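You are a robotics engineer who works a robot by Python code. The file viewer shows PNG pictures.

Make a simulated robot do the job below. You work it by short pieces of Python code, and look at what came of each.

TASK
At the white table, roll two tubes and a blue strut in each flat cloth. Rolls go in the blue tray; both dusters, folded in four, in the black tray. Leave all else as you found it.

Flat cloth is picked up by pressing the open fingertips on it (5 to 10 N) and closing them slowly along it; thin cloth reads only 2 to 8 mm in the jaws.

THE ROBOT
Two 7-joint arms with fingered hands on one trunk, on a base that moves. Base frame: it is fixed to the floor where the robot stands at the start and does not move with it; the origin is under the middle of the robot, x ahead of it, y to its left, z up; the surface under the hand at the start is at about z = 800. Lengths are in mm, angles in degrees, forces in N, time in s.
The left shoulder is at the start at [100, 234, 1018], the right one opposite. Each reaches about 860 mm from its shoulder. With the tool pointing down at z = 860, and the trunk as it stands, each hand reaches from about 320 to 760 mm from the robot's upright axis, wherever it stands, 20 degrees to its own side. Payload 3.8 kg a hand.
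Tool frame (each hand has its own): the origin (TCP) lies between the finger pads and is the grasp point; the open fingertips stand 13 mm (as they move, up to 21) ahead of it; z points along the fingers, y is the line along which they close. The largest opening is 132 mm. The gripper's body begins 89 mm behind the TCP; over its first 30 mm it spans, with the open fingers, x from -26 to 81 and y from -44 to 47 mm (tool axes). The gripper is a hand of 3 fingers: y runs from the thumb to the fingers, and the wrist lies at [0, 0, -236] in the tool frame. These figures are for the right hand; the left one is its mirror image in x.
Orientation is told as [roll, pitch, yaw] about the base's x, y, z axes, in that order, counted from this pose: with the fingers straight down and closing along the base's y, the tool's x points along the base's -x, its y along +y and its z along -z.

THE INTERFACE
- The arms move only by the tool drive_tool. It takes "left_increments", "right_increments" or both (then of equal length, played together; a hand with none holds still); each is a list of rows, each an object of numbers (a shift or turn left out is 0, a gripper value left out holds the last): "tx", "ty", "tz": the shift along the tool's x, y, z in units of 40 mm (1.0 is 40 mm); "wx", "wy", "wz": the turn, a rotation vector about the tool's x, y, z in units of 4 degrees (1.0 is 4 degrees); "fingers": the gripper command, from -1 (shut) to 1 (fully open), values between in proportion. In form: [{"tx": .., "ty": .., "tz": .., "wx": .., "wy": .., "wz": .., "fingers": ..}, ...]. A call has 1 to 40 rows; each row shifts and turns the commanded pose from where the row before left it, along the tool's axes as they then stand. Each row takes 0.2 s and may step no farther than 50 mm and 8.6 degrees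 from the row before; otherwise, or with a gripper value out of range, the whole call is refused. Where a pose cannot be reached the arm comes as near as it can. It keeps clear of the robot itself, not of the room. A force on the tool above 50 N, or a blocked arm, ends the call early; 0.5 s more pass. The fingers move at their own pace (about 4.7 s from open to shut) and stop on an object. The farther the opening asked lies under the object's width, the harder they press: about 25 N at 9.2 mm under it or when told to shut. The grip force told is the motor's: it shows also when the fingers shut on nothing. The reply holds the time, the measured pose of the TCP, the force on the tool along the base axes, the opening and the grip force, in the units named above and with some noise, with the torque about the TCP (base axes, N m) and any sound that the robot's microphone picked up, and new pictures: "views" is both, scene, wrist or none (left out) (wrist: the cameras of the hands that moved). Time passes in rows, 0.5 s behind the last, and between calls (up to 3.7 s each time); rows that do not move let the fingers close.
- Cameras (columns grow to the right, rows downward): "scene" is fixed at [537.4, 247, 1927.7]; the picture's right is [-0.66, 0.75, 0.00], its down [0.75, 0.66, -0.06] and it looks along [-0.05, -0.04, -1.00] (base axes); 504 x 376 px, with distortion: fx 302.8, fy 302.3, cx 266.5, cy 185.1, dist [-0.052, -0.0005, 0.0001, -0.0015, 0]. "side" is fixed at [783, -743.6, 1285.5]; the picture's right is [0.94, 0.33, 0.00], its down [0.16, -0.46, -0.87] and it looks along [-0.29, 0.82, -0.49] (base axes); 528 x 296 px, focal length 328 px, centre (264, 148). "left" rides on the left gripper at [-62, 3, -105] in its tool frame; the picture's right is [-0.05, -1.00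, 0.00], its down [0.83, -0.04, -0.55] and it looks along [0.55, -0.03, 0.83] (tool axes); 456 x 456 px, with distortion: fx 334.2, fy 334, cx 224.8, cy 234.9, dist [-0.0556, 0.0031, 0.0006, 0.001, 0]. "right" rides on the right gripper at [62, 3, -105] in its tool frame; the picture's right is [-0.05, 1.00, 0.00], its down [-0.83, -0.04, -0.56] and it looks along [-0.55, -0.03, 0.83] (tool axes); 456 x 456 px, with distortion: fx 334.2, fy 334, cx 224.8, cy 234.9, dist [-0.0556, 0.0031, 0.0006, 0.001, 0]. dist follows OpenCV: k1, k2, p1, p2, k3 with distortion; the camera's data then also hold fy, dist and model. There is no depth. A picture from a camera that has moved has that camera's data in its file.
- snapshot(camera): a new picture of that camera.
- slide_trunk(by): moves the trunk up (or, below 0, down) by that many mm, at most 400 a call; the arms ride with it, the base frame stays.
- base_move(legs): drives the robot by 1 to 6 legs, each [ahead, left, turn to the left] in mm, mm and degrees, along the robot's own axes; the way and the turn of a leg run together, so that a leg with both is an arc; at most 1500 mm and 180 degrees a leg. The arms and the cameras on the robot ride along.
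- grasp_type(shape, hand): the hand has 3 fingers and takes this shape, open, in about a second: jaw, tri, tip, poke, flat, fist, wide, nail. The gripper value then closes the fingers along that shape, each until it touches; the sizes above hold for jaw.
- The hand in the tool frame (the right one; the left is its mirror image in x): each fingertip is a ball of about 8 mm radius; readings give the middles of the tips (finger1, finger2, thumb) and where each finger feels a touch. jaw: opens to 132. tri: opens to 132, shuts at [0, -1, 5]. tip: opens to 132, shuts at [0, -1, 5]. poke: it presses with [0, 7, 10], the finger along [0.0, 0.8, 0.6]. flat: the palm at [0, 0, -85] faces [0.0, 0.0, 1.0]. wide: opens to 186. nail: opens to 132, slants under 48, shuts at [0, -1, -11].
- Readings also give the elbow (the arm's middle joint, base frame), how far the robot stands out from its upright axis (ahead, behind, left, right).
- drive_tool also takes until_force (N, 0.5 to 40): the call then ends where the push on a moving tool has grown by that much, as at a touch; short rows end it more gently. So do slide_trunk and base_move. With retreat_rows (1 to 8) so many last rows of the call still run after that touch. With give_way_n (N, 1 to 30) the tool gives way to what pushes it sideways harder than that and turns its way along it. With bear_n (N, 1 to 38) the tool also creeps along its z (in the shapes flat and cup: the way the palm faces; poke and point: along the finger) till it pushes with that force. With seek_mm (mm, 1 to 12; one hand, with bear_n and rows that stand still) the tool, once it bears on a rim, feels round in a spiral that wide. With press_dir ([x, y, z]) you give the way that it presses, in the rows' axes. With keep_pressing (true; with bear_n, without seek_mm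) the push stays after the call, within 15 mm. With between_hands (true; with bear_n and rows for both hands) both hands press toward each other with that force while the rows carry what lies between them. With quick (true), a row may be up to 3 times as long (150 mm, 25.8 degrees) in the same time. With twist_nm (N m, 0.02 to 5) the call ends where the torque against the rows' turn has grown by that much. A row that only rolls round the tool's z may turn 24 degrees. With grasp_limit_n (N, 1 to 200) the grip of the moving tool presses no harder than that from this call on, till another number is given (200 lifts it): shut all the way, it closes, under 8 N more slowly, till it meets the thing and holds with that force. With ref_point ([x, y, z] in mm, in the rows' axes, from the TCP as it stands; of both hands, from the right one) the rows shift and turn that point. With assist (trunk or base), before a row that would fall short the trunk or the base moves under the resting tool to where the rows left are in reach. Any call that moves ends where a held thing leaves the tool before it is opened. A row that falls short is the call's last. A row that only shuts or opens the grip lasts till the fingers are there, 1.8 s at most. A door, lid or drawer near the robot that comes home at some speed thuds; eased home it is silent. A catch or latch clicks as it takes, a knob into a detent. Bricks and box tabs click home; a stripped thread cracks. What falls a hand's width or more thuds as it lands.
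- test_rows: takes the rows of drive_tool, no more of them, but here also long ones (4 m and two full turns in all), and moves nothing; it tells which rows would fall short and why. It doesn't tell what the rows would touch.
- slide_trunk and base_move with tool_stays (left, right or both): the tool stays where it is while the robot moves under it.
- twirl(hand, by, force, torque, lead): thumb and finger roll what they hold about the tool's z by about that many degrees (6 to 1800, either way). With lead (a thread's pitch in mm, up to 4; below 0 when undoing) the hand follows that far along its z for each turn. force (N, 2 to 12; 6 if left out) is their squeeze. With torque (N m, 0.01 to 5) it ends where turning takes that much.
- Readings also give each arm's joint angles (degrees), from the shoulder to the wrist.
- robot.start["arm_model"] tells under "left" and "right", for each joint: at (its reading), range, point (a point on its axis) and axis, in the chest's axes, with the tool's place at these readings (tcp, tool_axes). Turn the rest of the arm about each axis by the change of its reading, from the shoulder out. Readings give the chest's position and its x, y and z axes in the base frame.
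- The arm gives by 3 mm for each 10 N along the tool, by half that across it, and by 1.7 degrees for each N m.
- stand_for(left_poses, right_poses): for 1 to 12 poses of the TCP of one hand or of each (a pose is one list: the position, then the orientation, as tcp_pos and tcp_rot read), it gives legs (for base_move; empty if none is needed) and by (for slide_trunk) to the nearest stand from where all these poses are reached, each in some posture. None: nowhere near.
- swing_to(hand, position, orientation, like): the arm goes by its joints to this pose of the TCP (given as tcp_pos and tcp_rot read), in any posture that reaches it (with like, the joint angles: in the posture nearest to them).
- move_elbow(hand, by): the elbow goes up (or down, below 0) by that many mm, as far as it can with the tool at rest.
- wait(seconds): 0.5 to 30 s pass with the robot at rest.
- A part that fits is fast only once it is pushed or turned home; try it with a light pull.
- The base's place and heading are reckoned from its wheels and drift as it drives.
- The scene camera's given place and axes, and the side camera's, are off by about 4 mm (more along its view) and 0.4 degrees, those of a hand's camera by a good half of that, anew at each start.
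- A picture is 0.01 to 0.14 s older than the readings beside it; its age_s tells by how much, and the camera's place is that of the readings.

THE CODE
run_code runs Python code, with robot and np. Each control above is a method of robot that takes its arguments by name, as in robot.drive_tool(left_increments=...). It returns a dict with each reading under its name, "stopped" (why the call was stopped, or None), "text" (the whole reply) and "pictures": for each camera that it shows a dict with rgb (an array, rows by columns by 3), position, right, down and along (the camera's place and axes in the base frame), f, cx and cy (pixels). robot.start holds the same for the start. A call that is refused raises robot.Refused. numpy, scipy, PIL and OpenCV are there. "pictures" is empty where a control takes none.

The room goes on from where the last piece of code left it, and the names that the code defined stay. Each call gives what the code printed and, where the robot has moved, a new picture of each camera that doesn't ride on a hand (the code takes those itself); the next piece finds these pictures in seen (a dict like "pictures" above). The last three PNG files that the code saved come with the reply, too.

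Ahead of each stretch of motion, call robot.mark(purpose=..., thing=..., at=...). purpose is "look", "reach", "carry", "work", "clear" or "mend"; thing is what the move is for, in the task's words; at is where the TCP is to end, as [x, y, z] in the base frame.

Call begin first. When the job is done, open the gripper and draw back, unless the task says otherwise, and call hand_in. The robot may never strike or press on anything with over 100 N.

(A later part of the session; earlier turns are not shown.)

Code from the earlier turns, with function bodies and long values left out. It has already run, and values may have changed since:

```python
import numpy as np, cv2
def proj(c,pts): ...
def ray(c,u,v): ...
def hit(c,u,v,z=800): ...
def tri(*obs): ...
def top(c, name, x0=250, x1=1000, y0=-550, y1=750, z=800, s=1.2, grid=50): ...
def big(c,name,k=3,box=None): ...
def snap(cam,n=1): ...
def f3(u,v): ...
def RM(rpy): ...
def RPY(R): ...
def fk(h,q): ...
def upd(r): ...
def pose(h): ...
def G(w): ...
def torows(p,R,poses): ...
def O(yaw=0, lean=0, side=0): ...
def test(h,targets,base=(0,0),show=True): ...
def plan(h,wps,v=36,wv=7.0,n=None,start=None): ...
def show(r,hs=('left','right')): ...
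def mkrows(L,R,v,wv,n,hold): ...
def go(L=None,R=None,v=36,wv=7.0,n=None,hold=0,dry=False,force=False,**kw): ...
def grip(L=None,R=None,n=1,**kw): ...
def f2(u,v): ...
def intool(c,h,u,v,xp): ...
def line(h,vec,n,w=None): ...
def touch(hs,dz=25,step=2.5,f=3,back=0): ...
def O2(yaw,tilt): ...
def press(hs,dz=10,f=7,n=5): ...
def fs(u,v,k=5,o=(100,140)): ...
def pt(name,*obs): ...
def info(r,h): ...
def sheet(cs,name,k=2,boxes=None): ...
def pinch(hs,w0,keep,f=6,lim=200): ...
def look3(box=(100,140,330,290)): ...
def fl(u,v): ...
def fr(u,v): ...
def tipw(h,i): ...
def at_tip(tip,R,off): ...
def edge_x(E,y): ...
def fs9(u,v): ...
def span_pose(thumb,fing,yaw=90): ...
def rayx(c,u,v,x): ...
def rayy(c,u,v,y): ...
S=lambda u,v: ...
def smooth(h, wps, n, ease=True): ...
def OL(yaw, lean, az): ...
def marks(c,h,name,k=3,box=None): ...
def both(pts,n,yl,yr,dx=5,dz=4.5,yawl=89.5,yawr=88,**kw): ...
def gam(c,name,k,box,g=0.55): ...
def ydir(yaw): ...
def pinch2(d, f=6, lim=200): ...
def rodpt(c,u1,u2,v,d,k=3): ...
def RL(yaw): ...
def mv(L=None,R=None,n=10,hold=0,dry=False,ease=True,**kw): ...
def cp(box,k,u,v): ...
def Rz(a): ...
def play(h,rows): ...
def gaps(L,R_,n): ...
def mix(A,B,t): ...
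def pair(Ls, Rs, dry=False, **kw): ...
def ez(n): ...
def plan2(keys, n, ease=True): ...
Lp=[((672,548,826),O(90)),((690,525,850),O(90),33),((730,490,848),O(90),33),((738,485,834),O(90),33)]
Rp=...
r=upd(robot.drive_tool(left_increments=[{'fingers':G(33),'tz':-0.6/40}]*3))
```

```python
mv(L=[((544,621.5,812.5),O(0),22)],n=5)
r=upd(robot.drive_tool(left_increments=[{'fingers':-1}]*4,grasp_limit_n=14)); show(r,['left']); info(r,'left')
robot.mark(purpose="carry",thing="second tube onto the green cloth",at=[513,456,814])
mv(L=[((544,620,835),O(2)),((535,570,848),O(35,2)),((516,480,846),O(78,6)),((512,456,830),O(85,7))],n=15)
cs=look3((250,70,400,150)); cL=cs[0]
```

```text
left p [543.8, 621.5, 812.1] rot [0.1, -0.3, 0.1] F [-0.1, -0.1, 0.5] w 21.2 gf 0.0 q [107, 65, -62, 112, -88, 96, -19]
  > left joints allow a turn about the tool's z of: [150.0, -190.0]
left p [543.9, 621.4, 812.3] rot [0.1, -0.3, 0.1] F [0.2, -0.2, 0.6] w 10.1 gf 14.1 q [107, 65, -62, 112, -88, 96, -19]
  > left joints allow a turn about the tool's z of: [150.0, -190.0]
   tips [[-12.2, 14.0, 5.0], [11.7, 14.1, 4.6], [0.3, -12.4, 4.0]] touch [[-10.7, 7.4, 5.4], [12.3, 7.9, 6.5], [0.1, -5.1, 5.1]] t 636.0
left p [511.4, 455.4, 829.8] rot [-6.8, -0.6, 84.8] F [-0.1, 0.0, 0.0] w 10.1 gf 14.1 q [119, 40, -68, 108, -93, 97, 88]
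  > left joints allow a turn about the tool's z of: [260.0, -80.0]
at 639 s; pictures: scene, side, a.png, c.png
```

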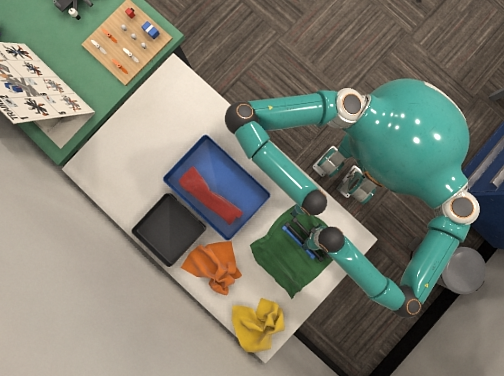

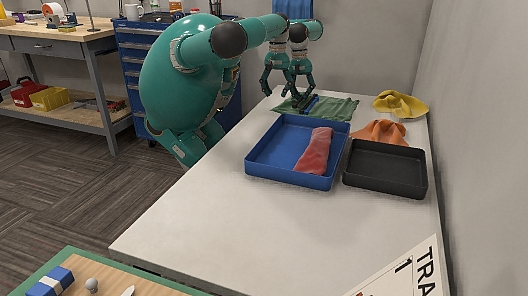

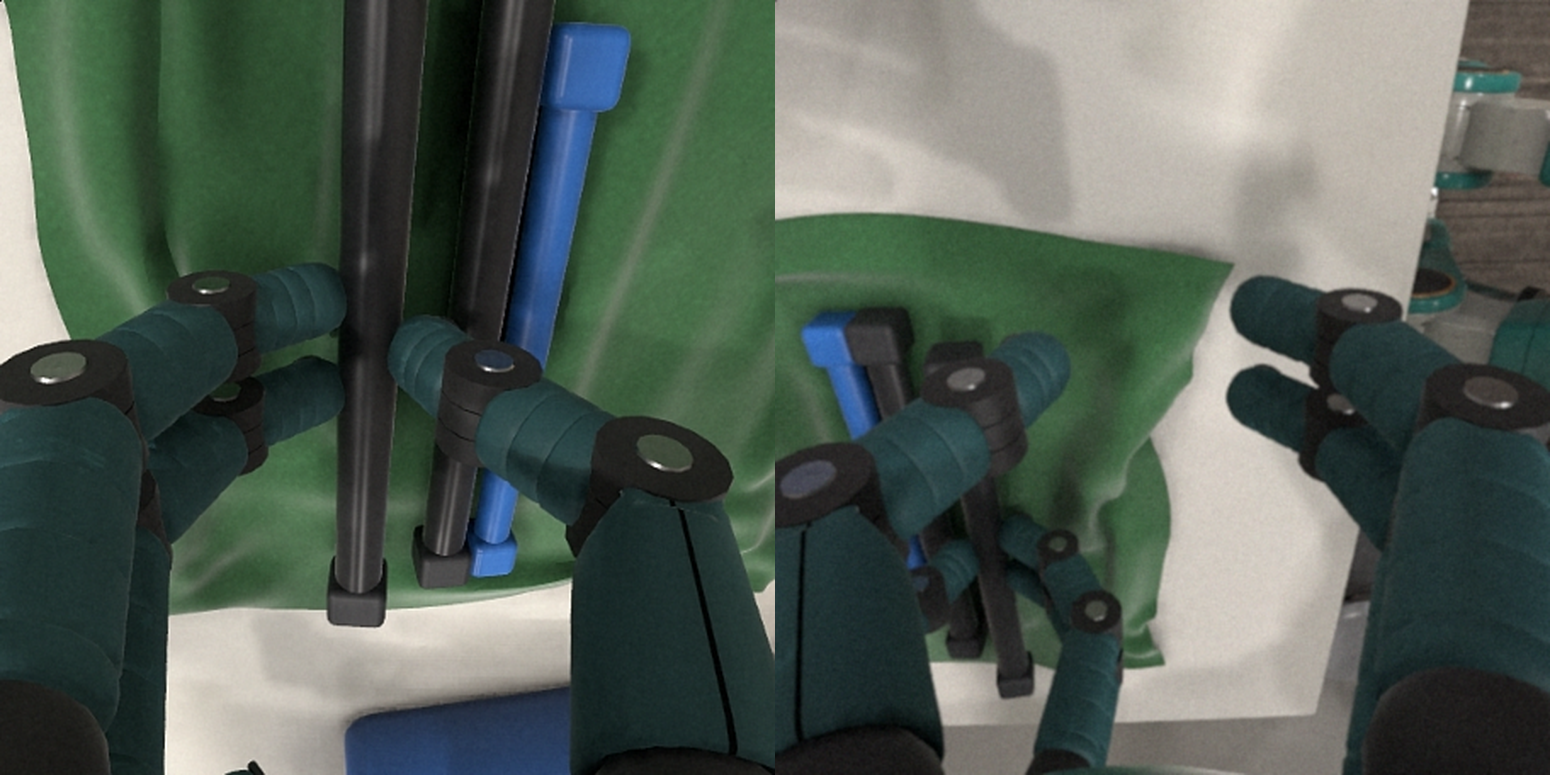

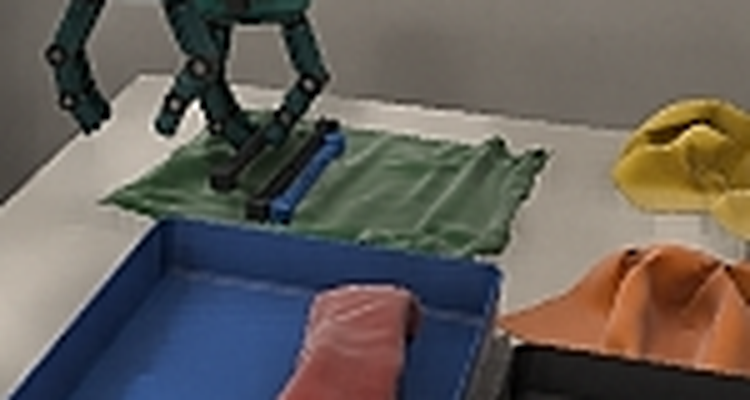

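```python
for uv in [(519,5),(492,200),(472,330),(445,540)]: print(uv,hit(cL,*fl(*uv),807).round(1))
for uv in [(384,5),(374,250),(359,580)]: print('A',uv,hit(cL,*fl(*uv),824.5).round(1))
print([np.round(tipw('left',i),1) for i in range(3)])
```

```text
(519, 5) [543.4 520.9 807. ]
(492, 200) [540.2 483.8 807. ]
(472, 330) [537.  451.5 807. ]
(445, 540) [531.7 375.3 807. ]
A (384, 5) [515.1 521.1 824.5]
A (374, 250) [511.5 480.4 824.5]
A (359, 580) [502.3 382.4 824.5]
[array([499.3, 468.8, 823.3]), array([496.9, 445. , 823.4]), array([524.1, 454. , 827.3])]
at 639 s; pictures: none, as the robot has not moved
```

```python
mv(L=[((511,455.5,816.5),O(85,7))],n=3)
r=press(['left'],dz=1.5,f=1.8,n=2)
robot.mark(purpose="clear",thing="second tube",at=[508,460,850])
r=upd(robot.drive_tool(left_increments=[{'fingers':G(19),'ty':1.4/40,'tz':-0.7/40}]*3)); show(r,['left'])
robot.mark(purpose="reach",thing="near edge of the green cloth",at=[468,520,812])
mv(L=[((505,456,835),O(85,6),19),((492,480,852),O(85,3),32),((470,525,842),O(85),32)],R=[((455,365,860),O(87),32),((462,378,846),O(85),32)],n=9)
cs=look3((250,70,400,150)); cL,cR=cs
imL=top(cL,'b.png',400,600,300,620,800,4); imR=top(cR,'c.png',400,600,300,620,805,4)
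```

```text
left p [512.1, 456.2, 816.6] rot [-6.7, -0.6, 85.3] F [-0.1, -0.3, -0.1] w 10.1 gf 14.1 q [118, 40, -69, 108, -94, 96, 89]
  > left joints allow a turn about the tool's z of: [260.0, -80.0]
left p [512.2, 455.9, 813.8] rot [-6.8, -0.6, 85.3] F [0.0, 0.1, 1.7] w 10.1 gf 14.0 q [118, 40, -69, 108, -94, 96, 88]
  > left joints allow a turn about the tool's z of: [260.0, -80.0]
[[-11.3, 7.2, 4.5], [13.0, 7.3, 6.0], [-0.3, -6.4, 5.2]]
left p [507.0, 456.8, 815.0] rot [-6.8, -0.6, 85.2] F [0.0, -0.5, 0.4] w 19.3 gf 0.1 q [118, 40, -69, 109, -94, 96, 89]
  > left joints allow a turn about the tool's z of: [260.0, -80.0]
left p [470.2, 524.9, 841.6] rot [-0.1, 0.0, 84.8] F [-0.3, -0.5, 0.5] w 30.9 gf 0.0 q [115, 52, -62, 119, -83, 99, 88]
right p [462.6, 377.8, 846.0] rot [0.0, 0.0, 85.1] F [-0.2, 0.1, -0.8] w 32.3 gf 0.0 q [129, 63, -79, 124, 104, -86, -86]
  > left joints allow a turn about the tool's z of: [260.0, -80.0]
  > right joints allow a turn about the tool's z of: [260.0, -90.0]
at 645 s; pictures: scene, side, a.png, b.png, c.png
```

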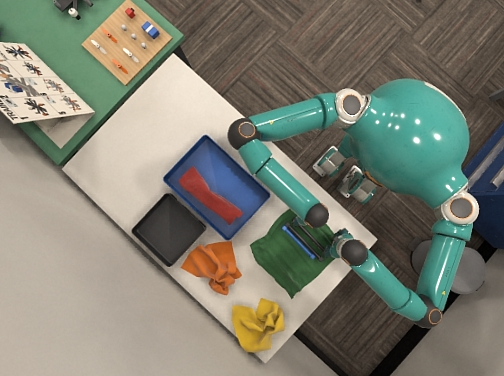

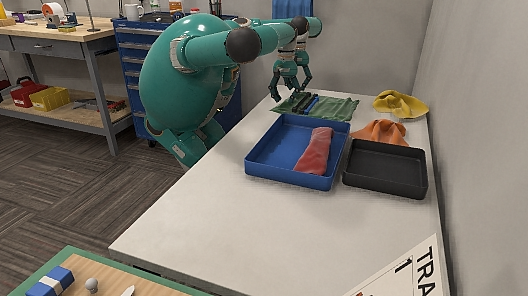

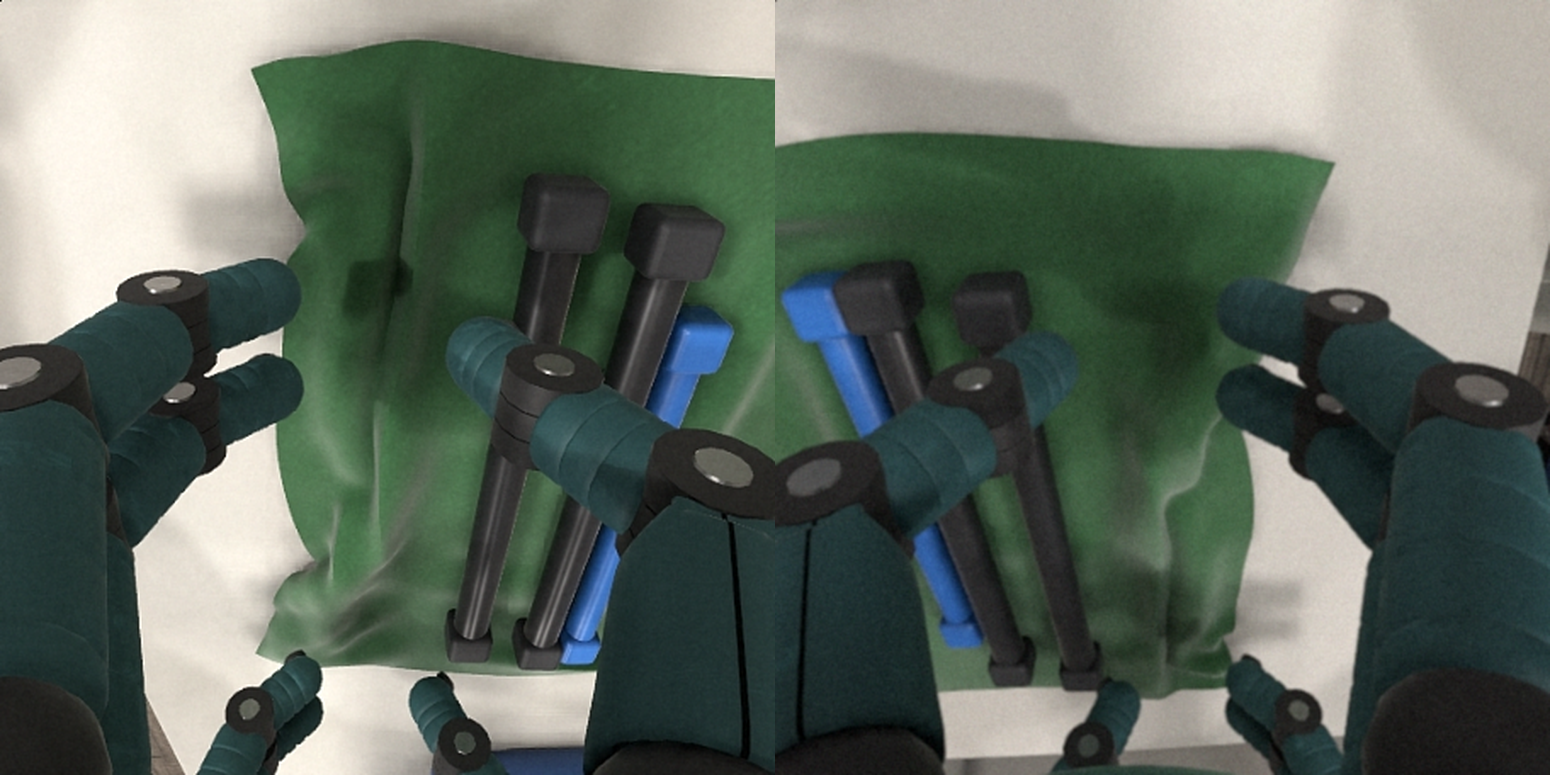

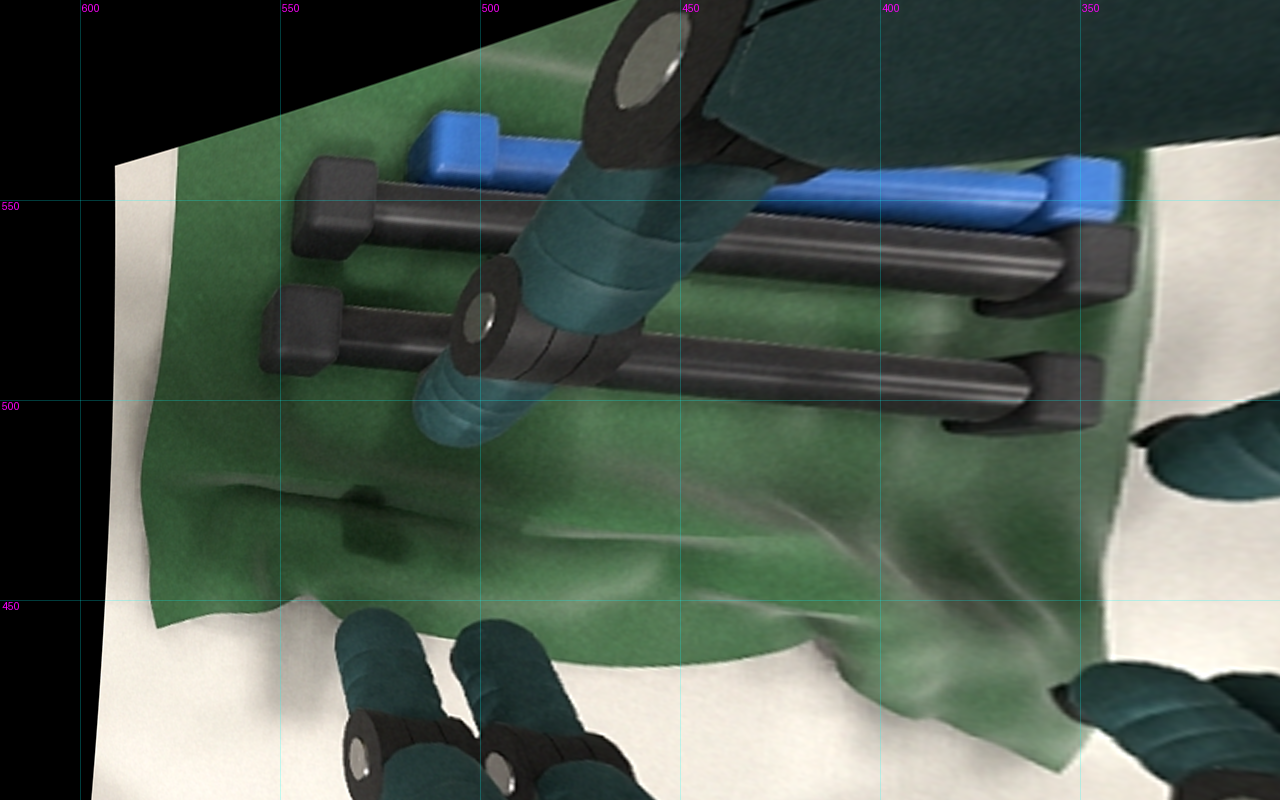

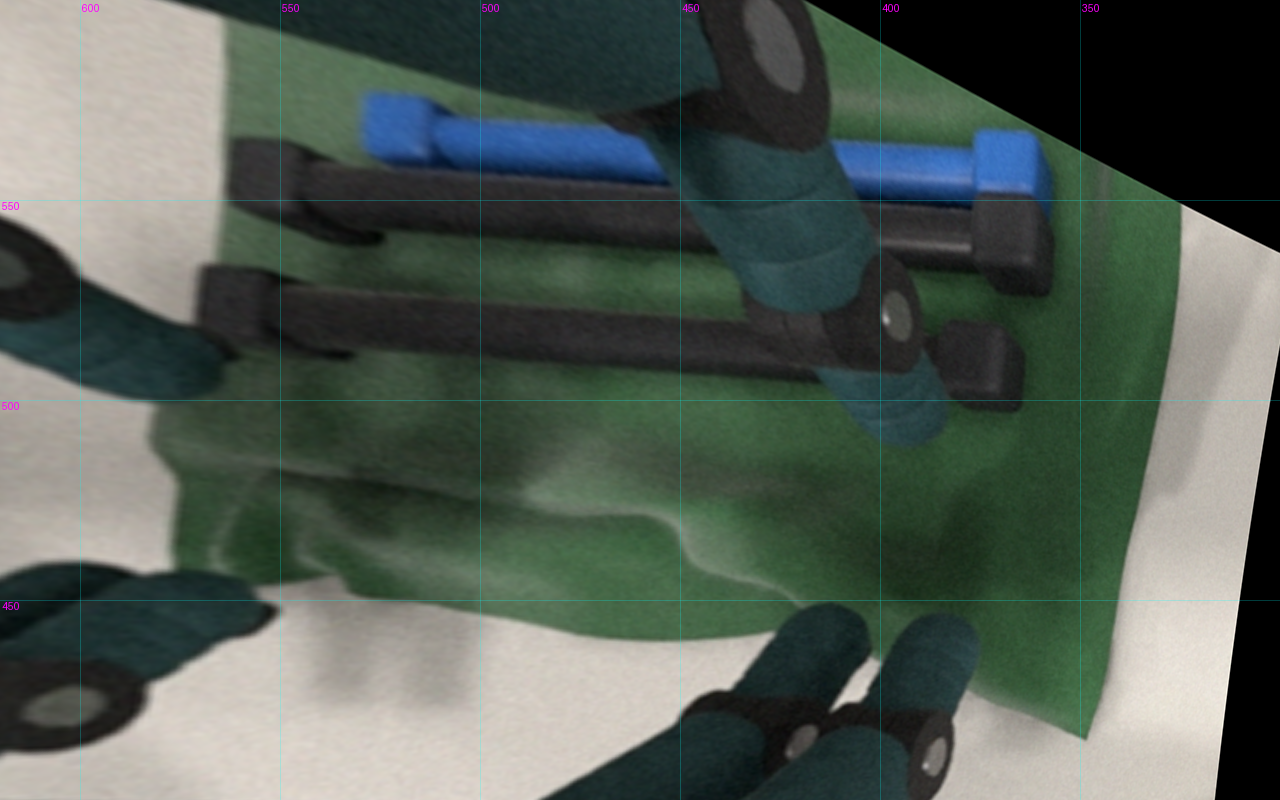

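```python
mv(L=[((471,521,817),O(82))],R=[((457,381,823),O(78))],n=5)
press(['left','right'],dz=4,f=6,n=4)
pinch2({'left':(31,-1),'right':(32,-1)})
cs=look3((250,70,400,150))
```

```text
left p [471.0, 520.9, 816.9] rot [0.0, -0.1, 82.1] F [0.0, -0.4, 0.6] w 30.9 gf 0.1 q [113, 50, -64, 119, -86, 98, 85]
right p [457.3, 381.1, 822.0] rot [0.0, 0.1, 77.8] F [-0.2, 0.3, -0.6] w 32.3 gf 0.2 q [127, 62, -81, 126, 101, -84, -76]
  > left joints allow a turn about the tool's z of: [250.0, -80.0]
  > right joints allow a turn about the tool's z of: [250.0, -90.0]
left p [470.5, 520.8, 811.6] rot [0.1, 0.0, 82.0] F [0.1, 0.7, 5.7] w 31.5 gf 0.0 q [112, 50, -64, 119, -87, 97, 85]
right p [456.4, 381.7, 816.6] rot [0.1, 0.0, 77.8] F [0.4, -0.3, 5.7] w 32.1 gf 0.0 q [126, 62, -81, 126, 100, -83, -76]
  > left joints allow a turn about the tool's z of: [250.0, -80.0]
  > right joints allow a turn about the tool's z of: [250.0, -90.0]
None
None
left p [485.4, 518.0, 811.5] rot [-0.1, 0.0, 82.1] F [-0.3, -1.3, 4.6] w 0.0 gf 24.7 q [112, 50, -65, 116, -88, 97, 83]
right p [471.1, 378.8, 817.1] rot [-0.1, -0.1, 77.7] F [0.2, 1.2, 4.2] w 0.0 gf 24.5 q [125, 62, -81, 124, 100, -84, -79]
  > left joints allow a turn about the tool's z of: [250.0, -90.0]
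  > right joints allow a turn about the tool's z of: [250.0, -90.0]
   tips [[-12.0, 4.8, 5.0], [12.2, 5.5, 4.2], [-0.9, -6.7, 4.1]] touch None t 650.2
   tips [[11.8, 4.1, 6.4], [-11.9, 4.1, 4.3], [-0.1, -6.7, 4.2]] touch None t 650.2
at 652 s; pictures: scene, side, a.png, c.png
```

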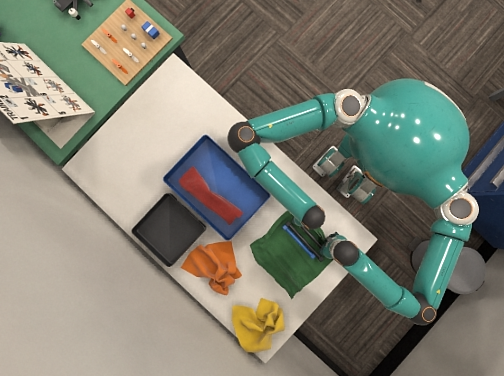

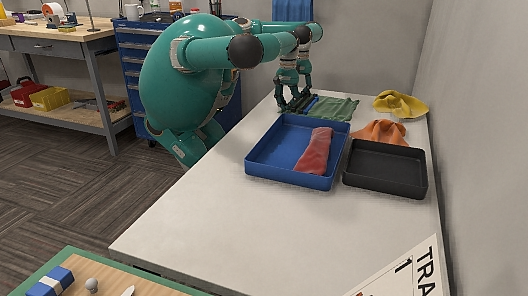

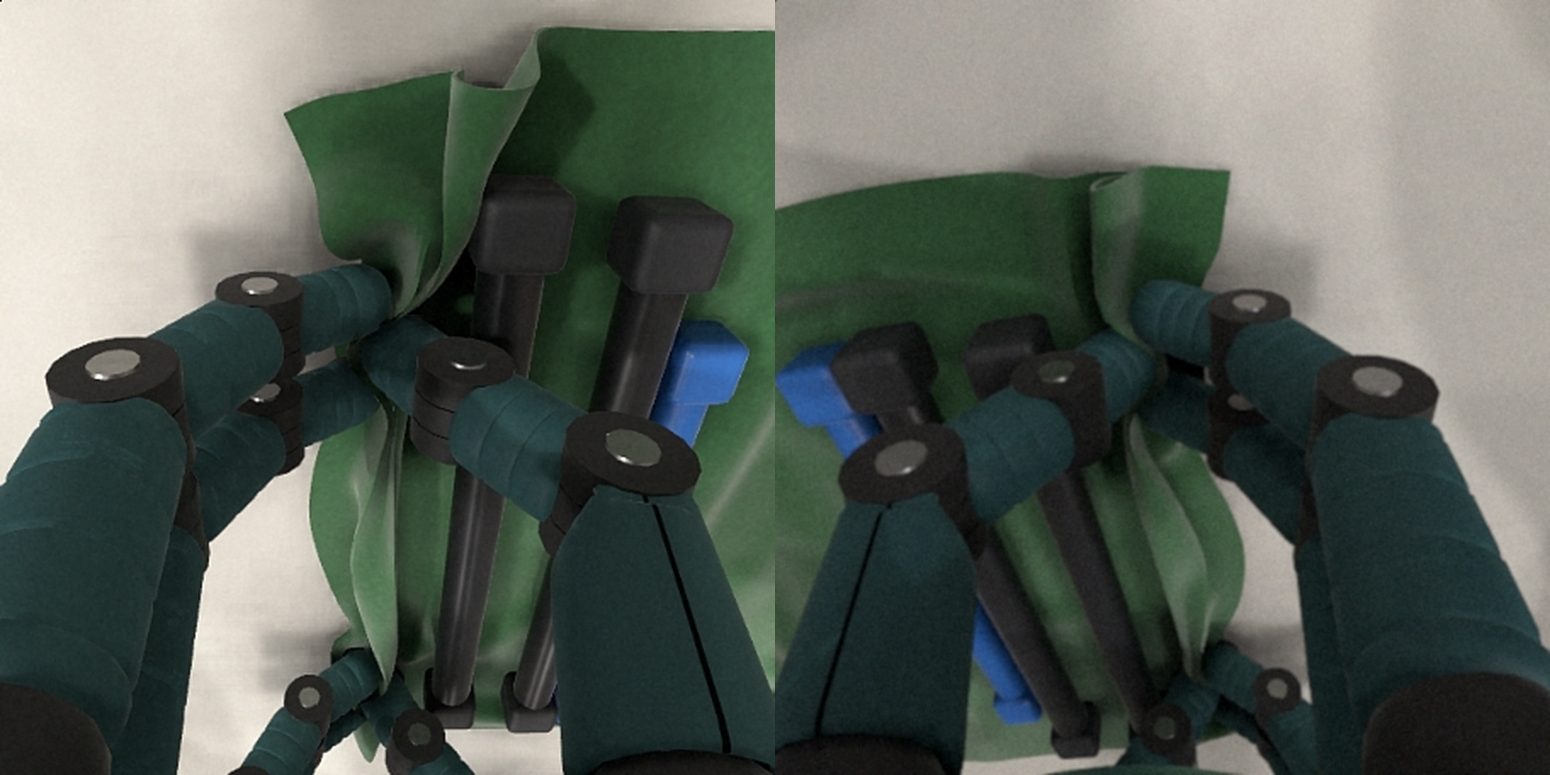

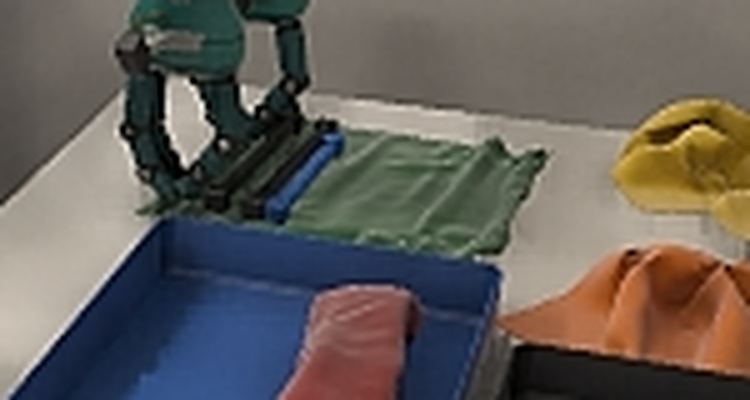

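```python
robot.mark(purpose="work",thing="green cloth, rolled over the parts",at=[535,514,835])
mv(L=[((487,516,828),O(83)),((500,515,845),O(84,-5)),((518,514,851),O(85,-12))],R=[((474,381,837),O(80)),((492,382,856),O(83,-5)),((513,382,863),O(85,-12))],n=8)
cs=look3((250,70,400,150))
```

```text
left p [517.2, 514.6, 849.2] rot [11.9, 1.1, 85.2] F [0.2, -0.2, 0.8] w 0.0 gf 25.4 q [118, 47, -66, 97, -74, 101, 73]
right p [512.5, 381.5, 860.5] rot [11.8, 1.2, 85.3] F [-0.3, 0.6, -0.4] w 0.0 gf 25.1 q [126, 58, -78, 102, 113, -94, -102]
  > left joints allow a turn about the tool's z of: [240.0, -100.0]
  > right joints allow a turn about the tool's z of: [300.0, -70.0]
at 655 s; pictures: scene, side, a.png, c.png
```

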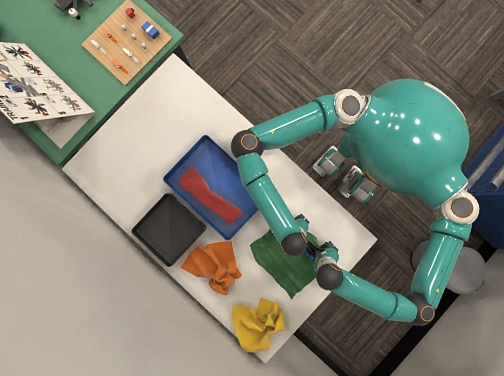

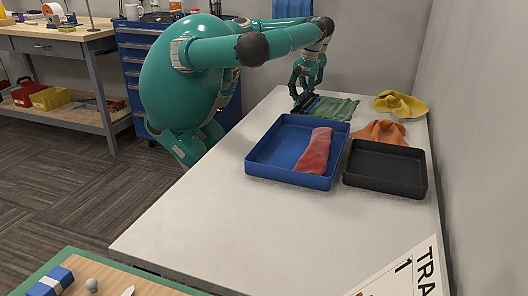

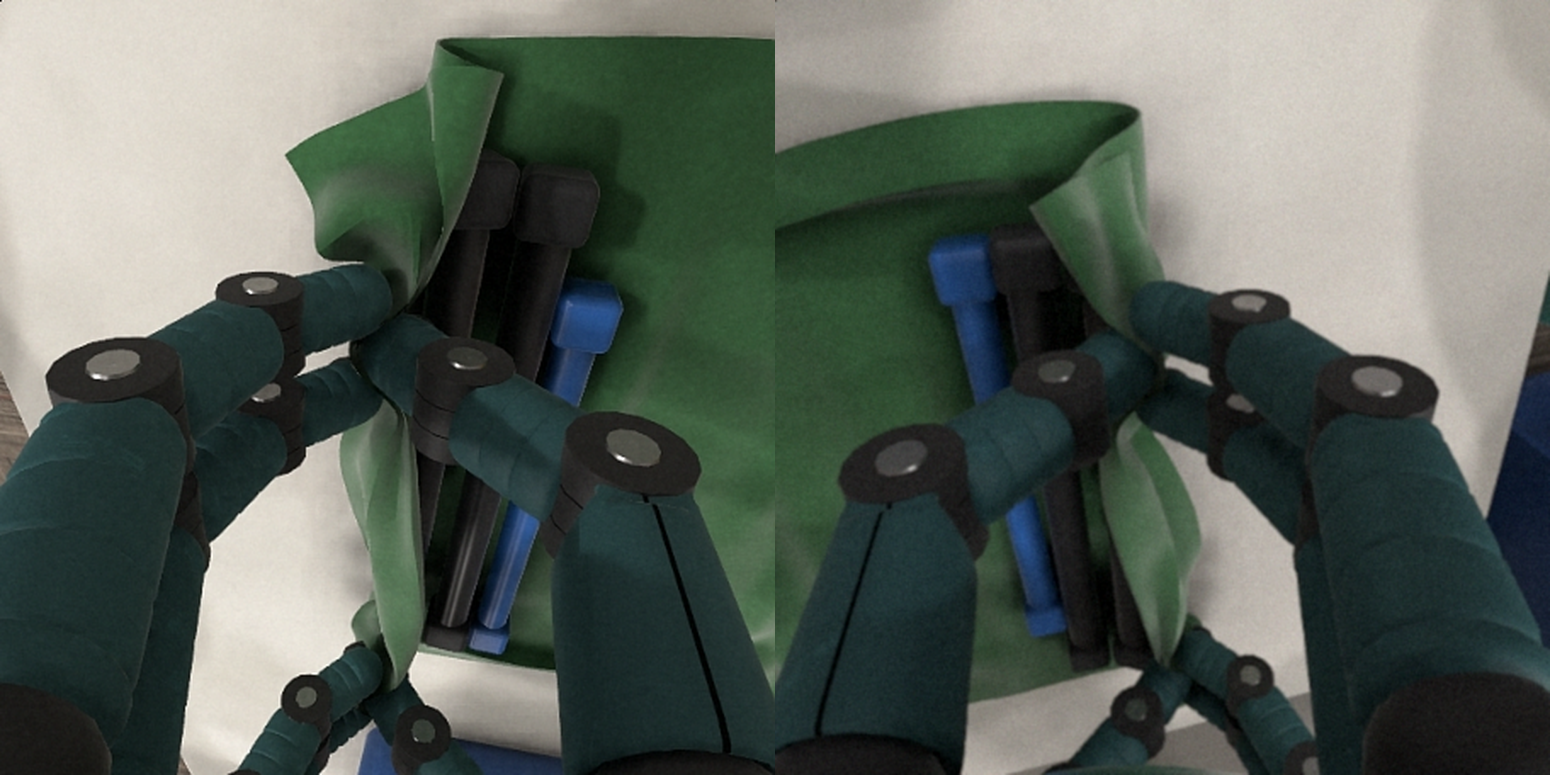

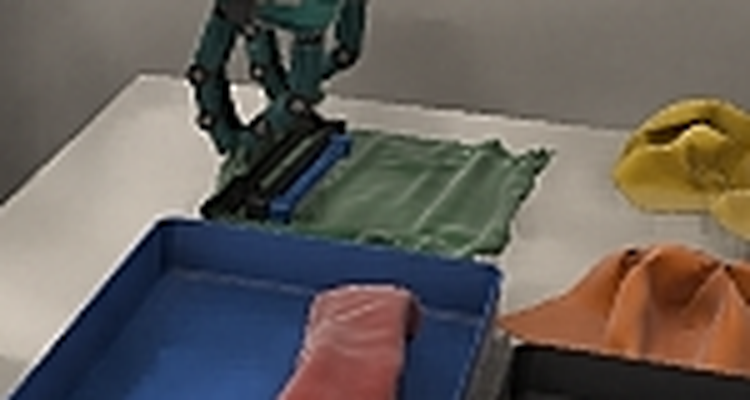

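```python
mv(L=[((535,512,845),O(85,-28)),((547,511,838),O(85,-42)),((553,511,832),O(85,-50))],R=[((533,380,856),O(85,-28)),((548,379,846),O(85,-42)),((556,378,838),O(85,-50))],n=8)
cs=look3((250,70,400,150))
top(snap('scene',3),'b.png',340,800,250,660,800,2.6)
```

```text
left p [552.4, 511.8, 832.9] rot [49.6, 3.7, 86.8] F [-0.5, -0.5, 0.6] w 0.0 gf 24.7 q [136, 18, -142, 35, -3, 115, 22]
right p [556.5, 377.8, 838.5] rot [49.7, 3.8, 87.0] F [-0.7, 0.7, -0.8] w 0.0 gf 24.9 q [132, 31, -120, 44, 156, -115, -142]
  > left joints allow a turn about the tool's z of: [0.0, 0.0]
  > right joints allow a turn about the tool's z of: [310.0, -30.0]
at 666 s; pictures: scene, side, a.png, c.png, b.png
```

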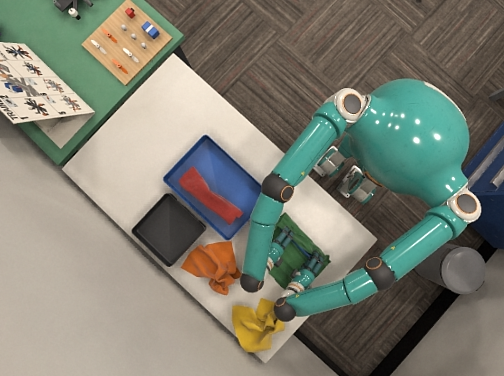

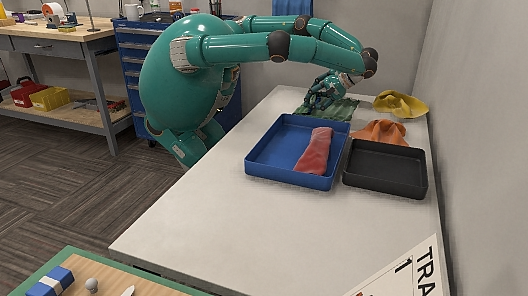

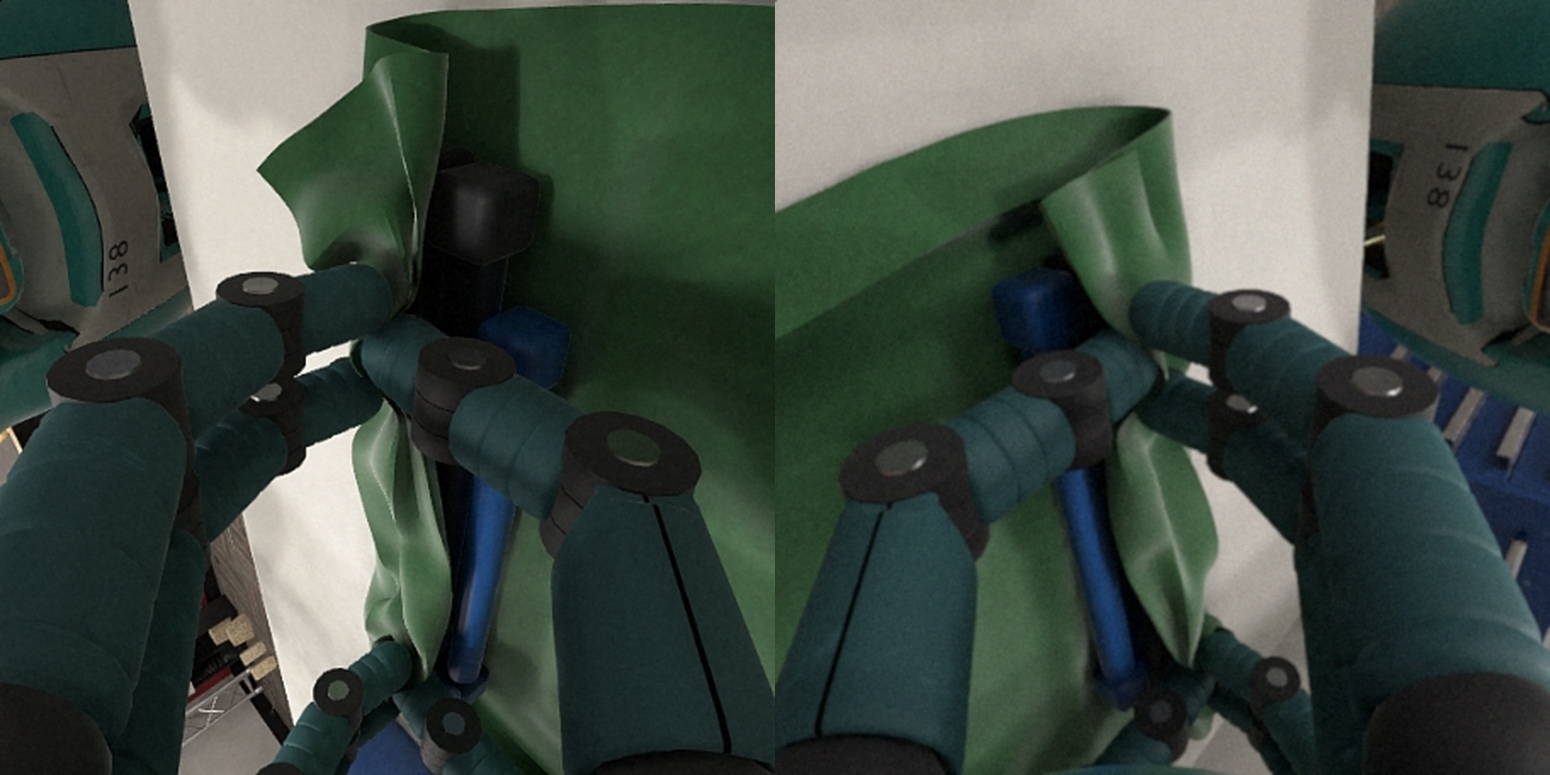

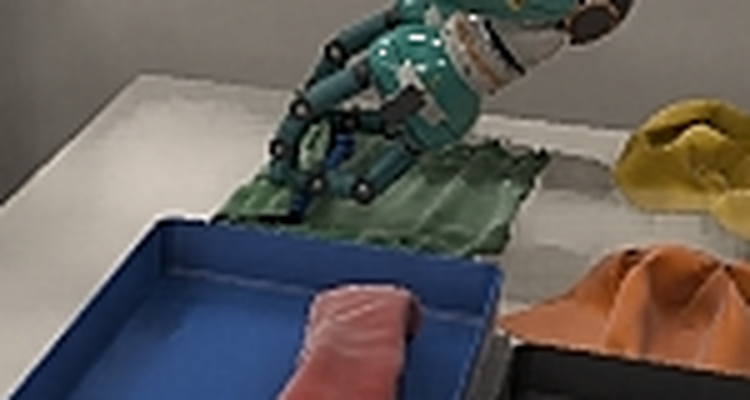

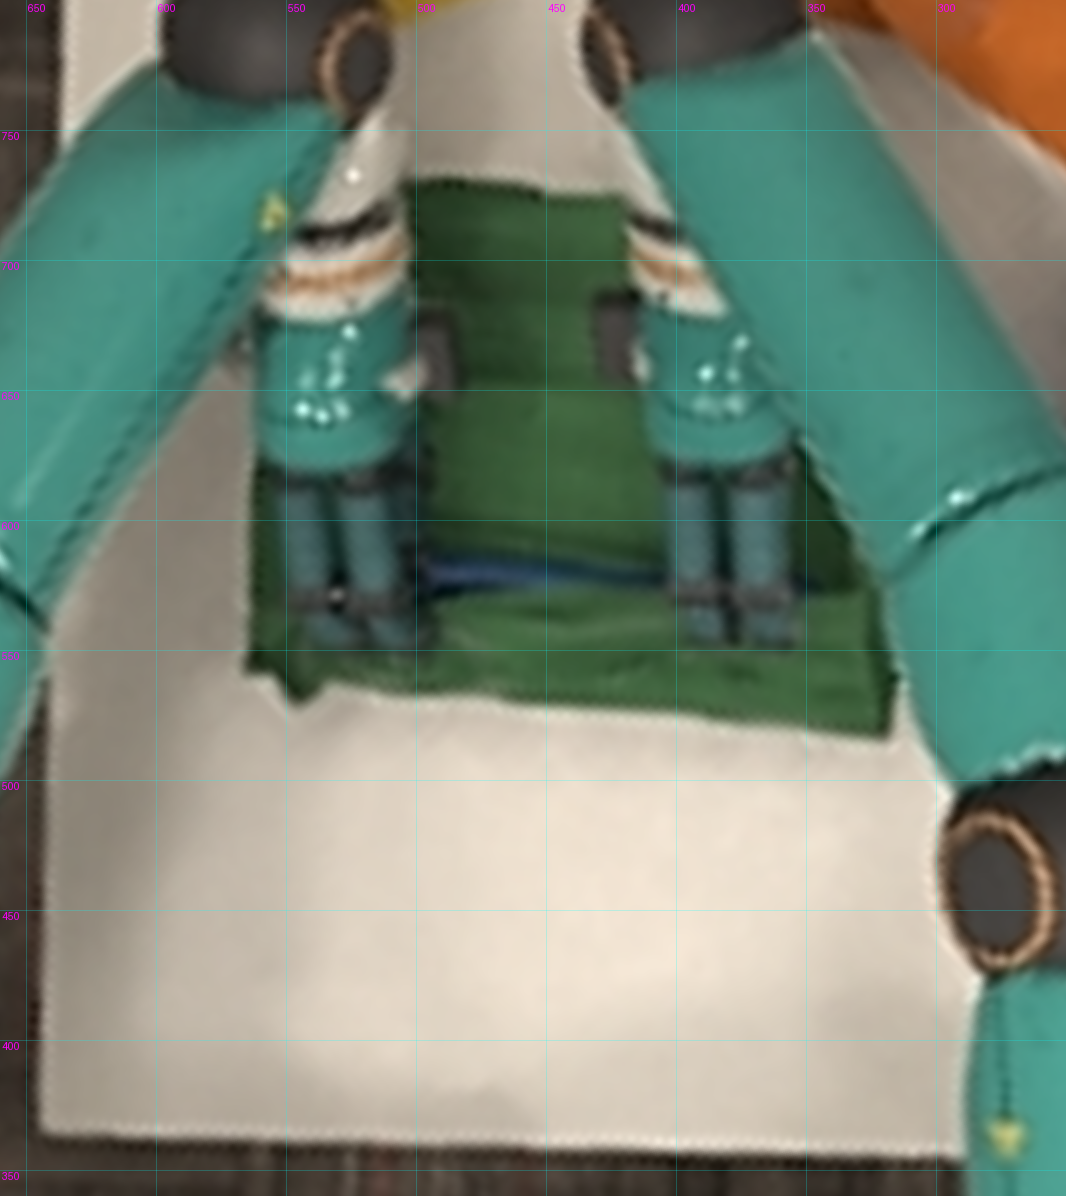

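```python
def byfing(fx,fy,fz,Rm,w):
    # TCP pose that puts the middle of the two fingertips at (fx,fy,fz)
    return (np.array([fx,fy,fz])-Rm@np.array([0,w/2+8.5,5.]),Rm,w)
robot.mark(purpose="work",thing="green cloth, hem smoothed over the parts",at=[548,518,836])
a={h+'_increments':[{'fingers':G(22),'ty':1.5/40}]*4 for h in('left','right')}
r=upd(robot.drive_tool(**a)); show(r)
Lp=[byfing(548,513,843,O(85,-35),22),byfing(538,517,840,O(85,-12),22),byfing(528,521,834,O(85,8),22)]
Rp=[byfing(551,380,849,O(85,-35),22),byfing(537,386,846,O(85,-12),22),byfing(523,393,839,O(85,8),22)]
mv(L=Lp,R=Rp,n=9)
cs=look3((250,70,400,150))
top(snap('scene',3),'b.png',440,760,270,620,815,3.2)
```

```text
left p [550.1, 511.4, 837.4] rot [50.0, 3.7, 86.7] F [-0.4, -0.7, 4.1] w 22.9 gf 0.1 q [137, 18, -143, 36, -2, 116, 22]
right p [551.6, 378.4, 843.5] rot [49.9, 3.8, 86.8] F [-0.6, 1.4, 1.7] w 23.7 gf 0.0 q [132, 33, -115, 47, 153, -115, -139]
  > left joints allow a turn about the tool's z of: [200.0, -150.0]
  > right joints allow a turn about the tool's z of: [310.0, -30.0]
left p [545.6, 518.6, 841.0] rot [-7.7, -0.6, 84.9] F [-0.1, -0.1, 0.0] w 24.1 gf 0.0 q [161, 47, -123, 109, -64, 55, 70]
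right p [541.8, 391.6, 846.0] rot [-8.1, -0.7, 84.9] F [-0.2, 0.5, -0.3] w 22.9 gf 0.1 q [153, 57, -113, 114, 107, -64, -96]
  > left joints allow a turn about the tool's z of: [250.0, -110.0]
  > right joints allow a turn about the tool's z of: [270.0, -80.0]
at 670 s; pictures: scene, side, a.png, c.png, b.png
```

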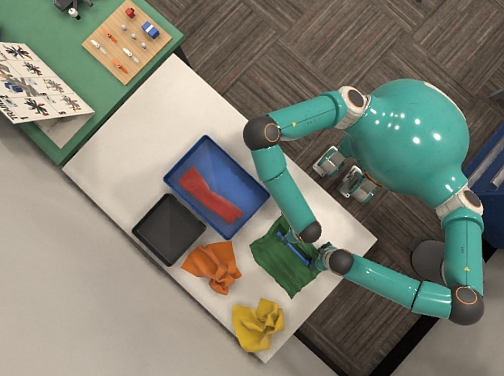

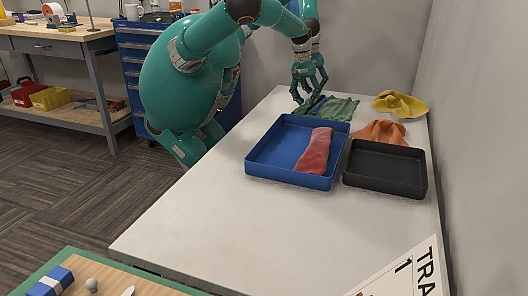

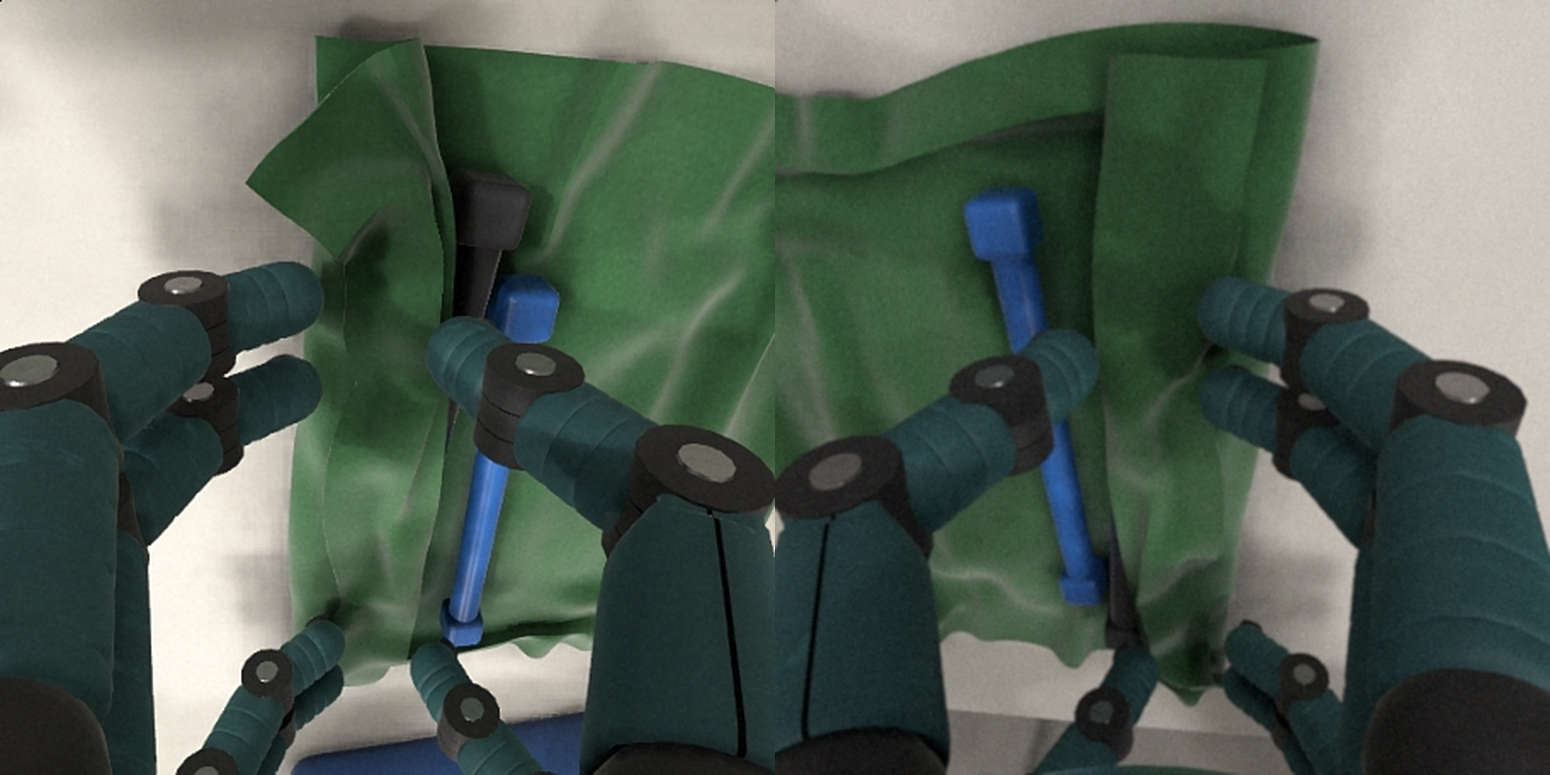

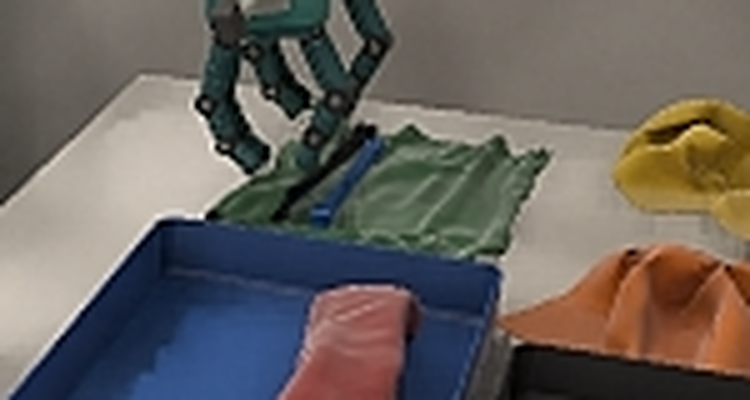

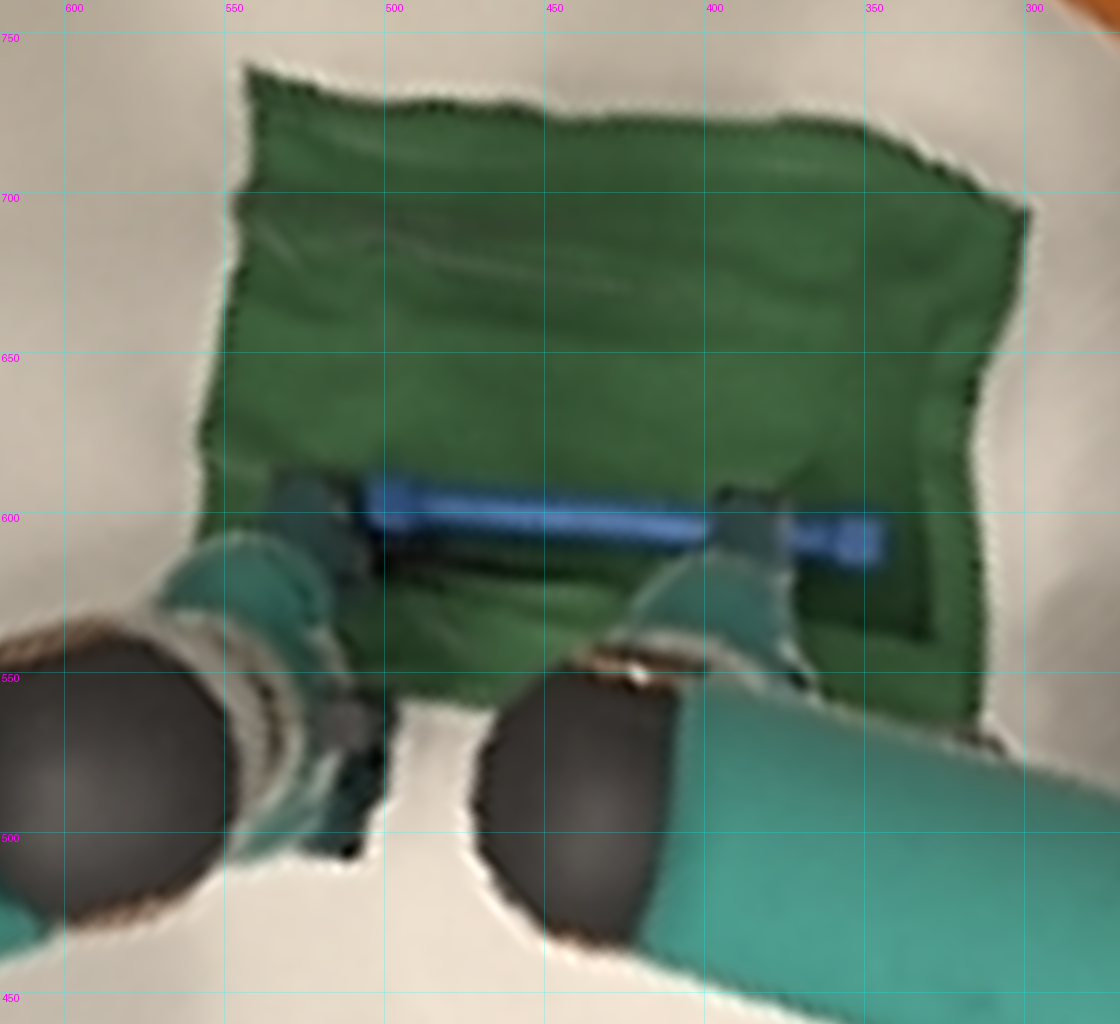

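```python
cL,cR=cs
top(cL,'b.png',490,650,300,600,816,4.5,25); top(cR,'c.png',490,650,300,600,821,4.5,25)
gam(snap('side',3),'a.png',16,(285,88,345,122),0.6)
```

```text
at 670 s; pictures: b.png, c.png, a.png
```

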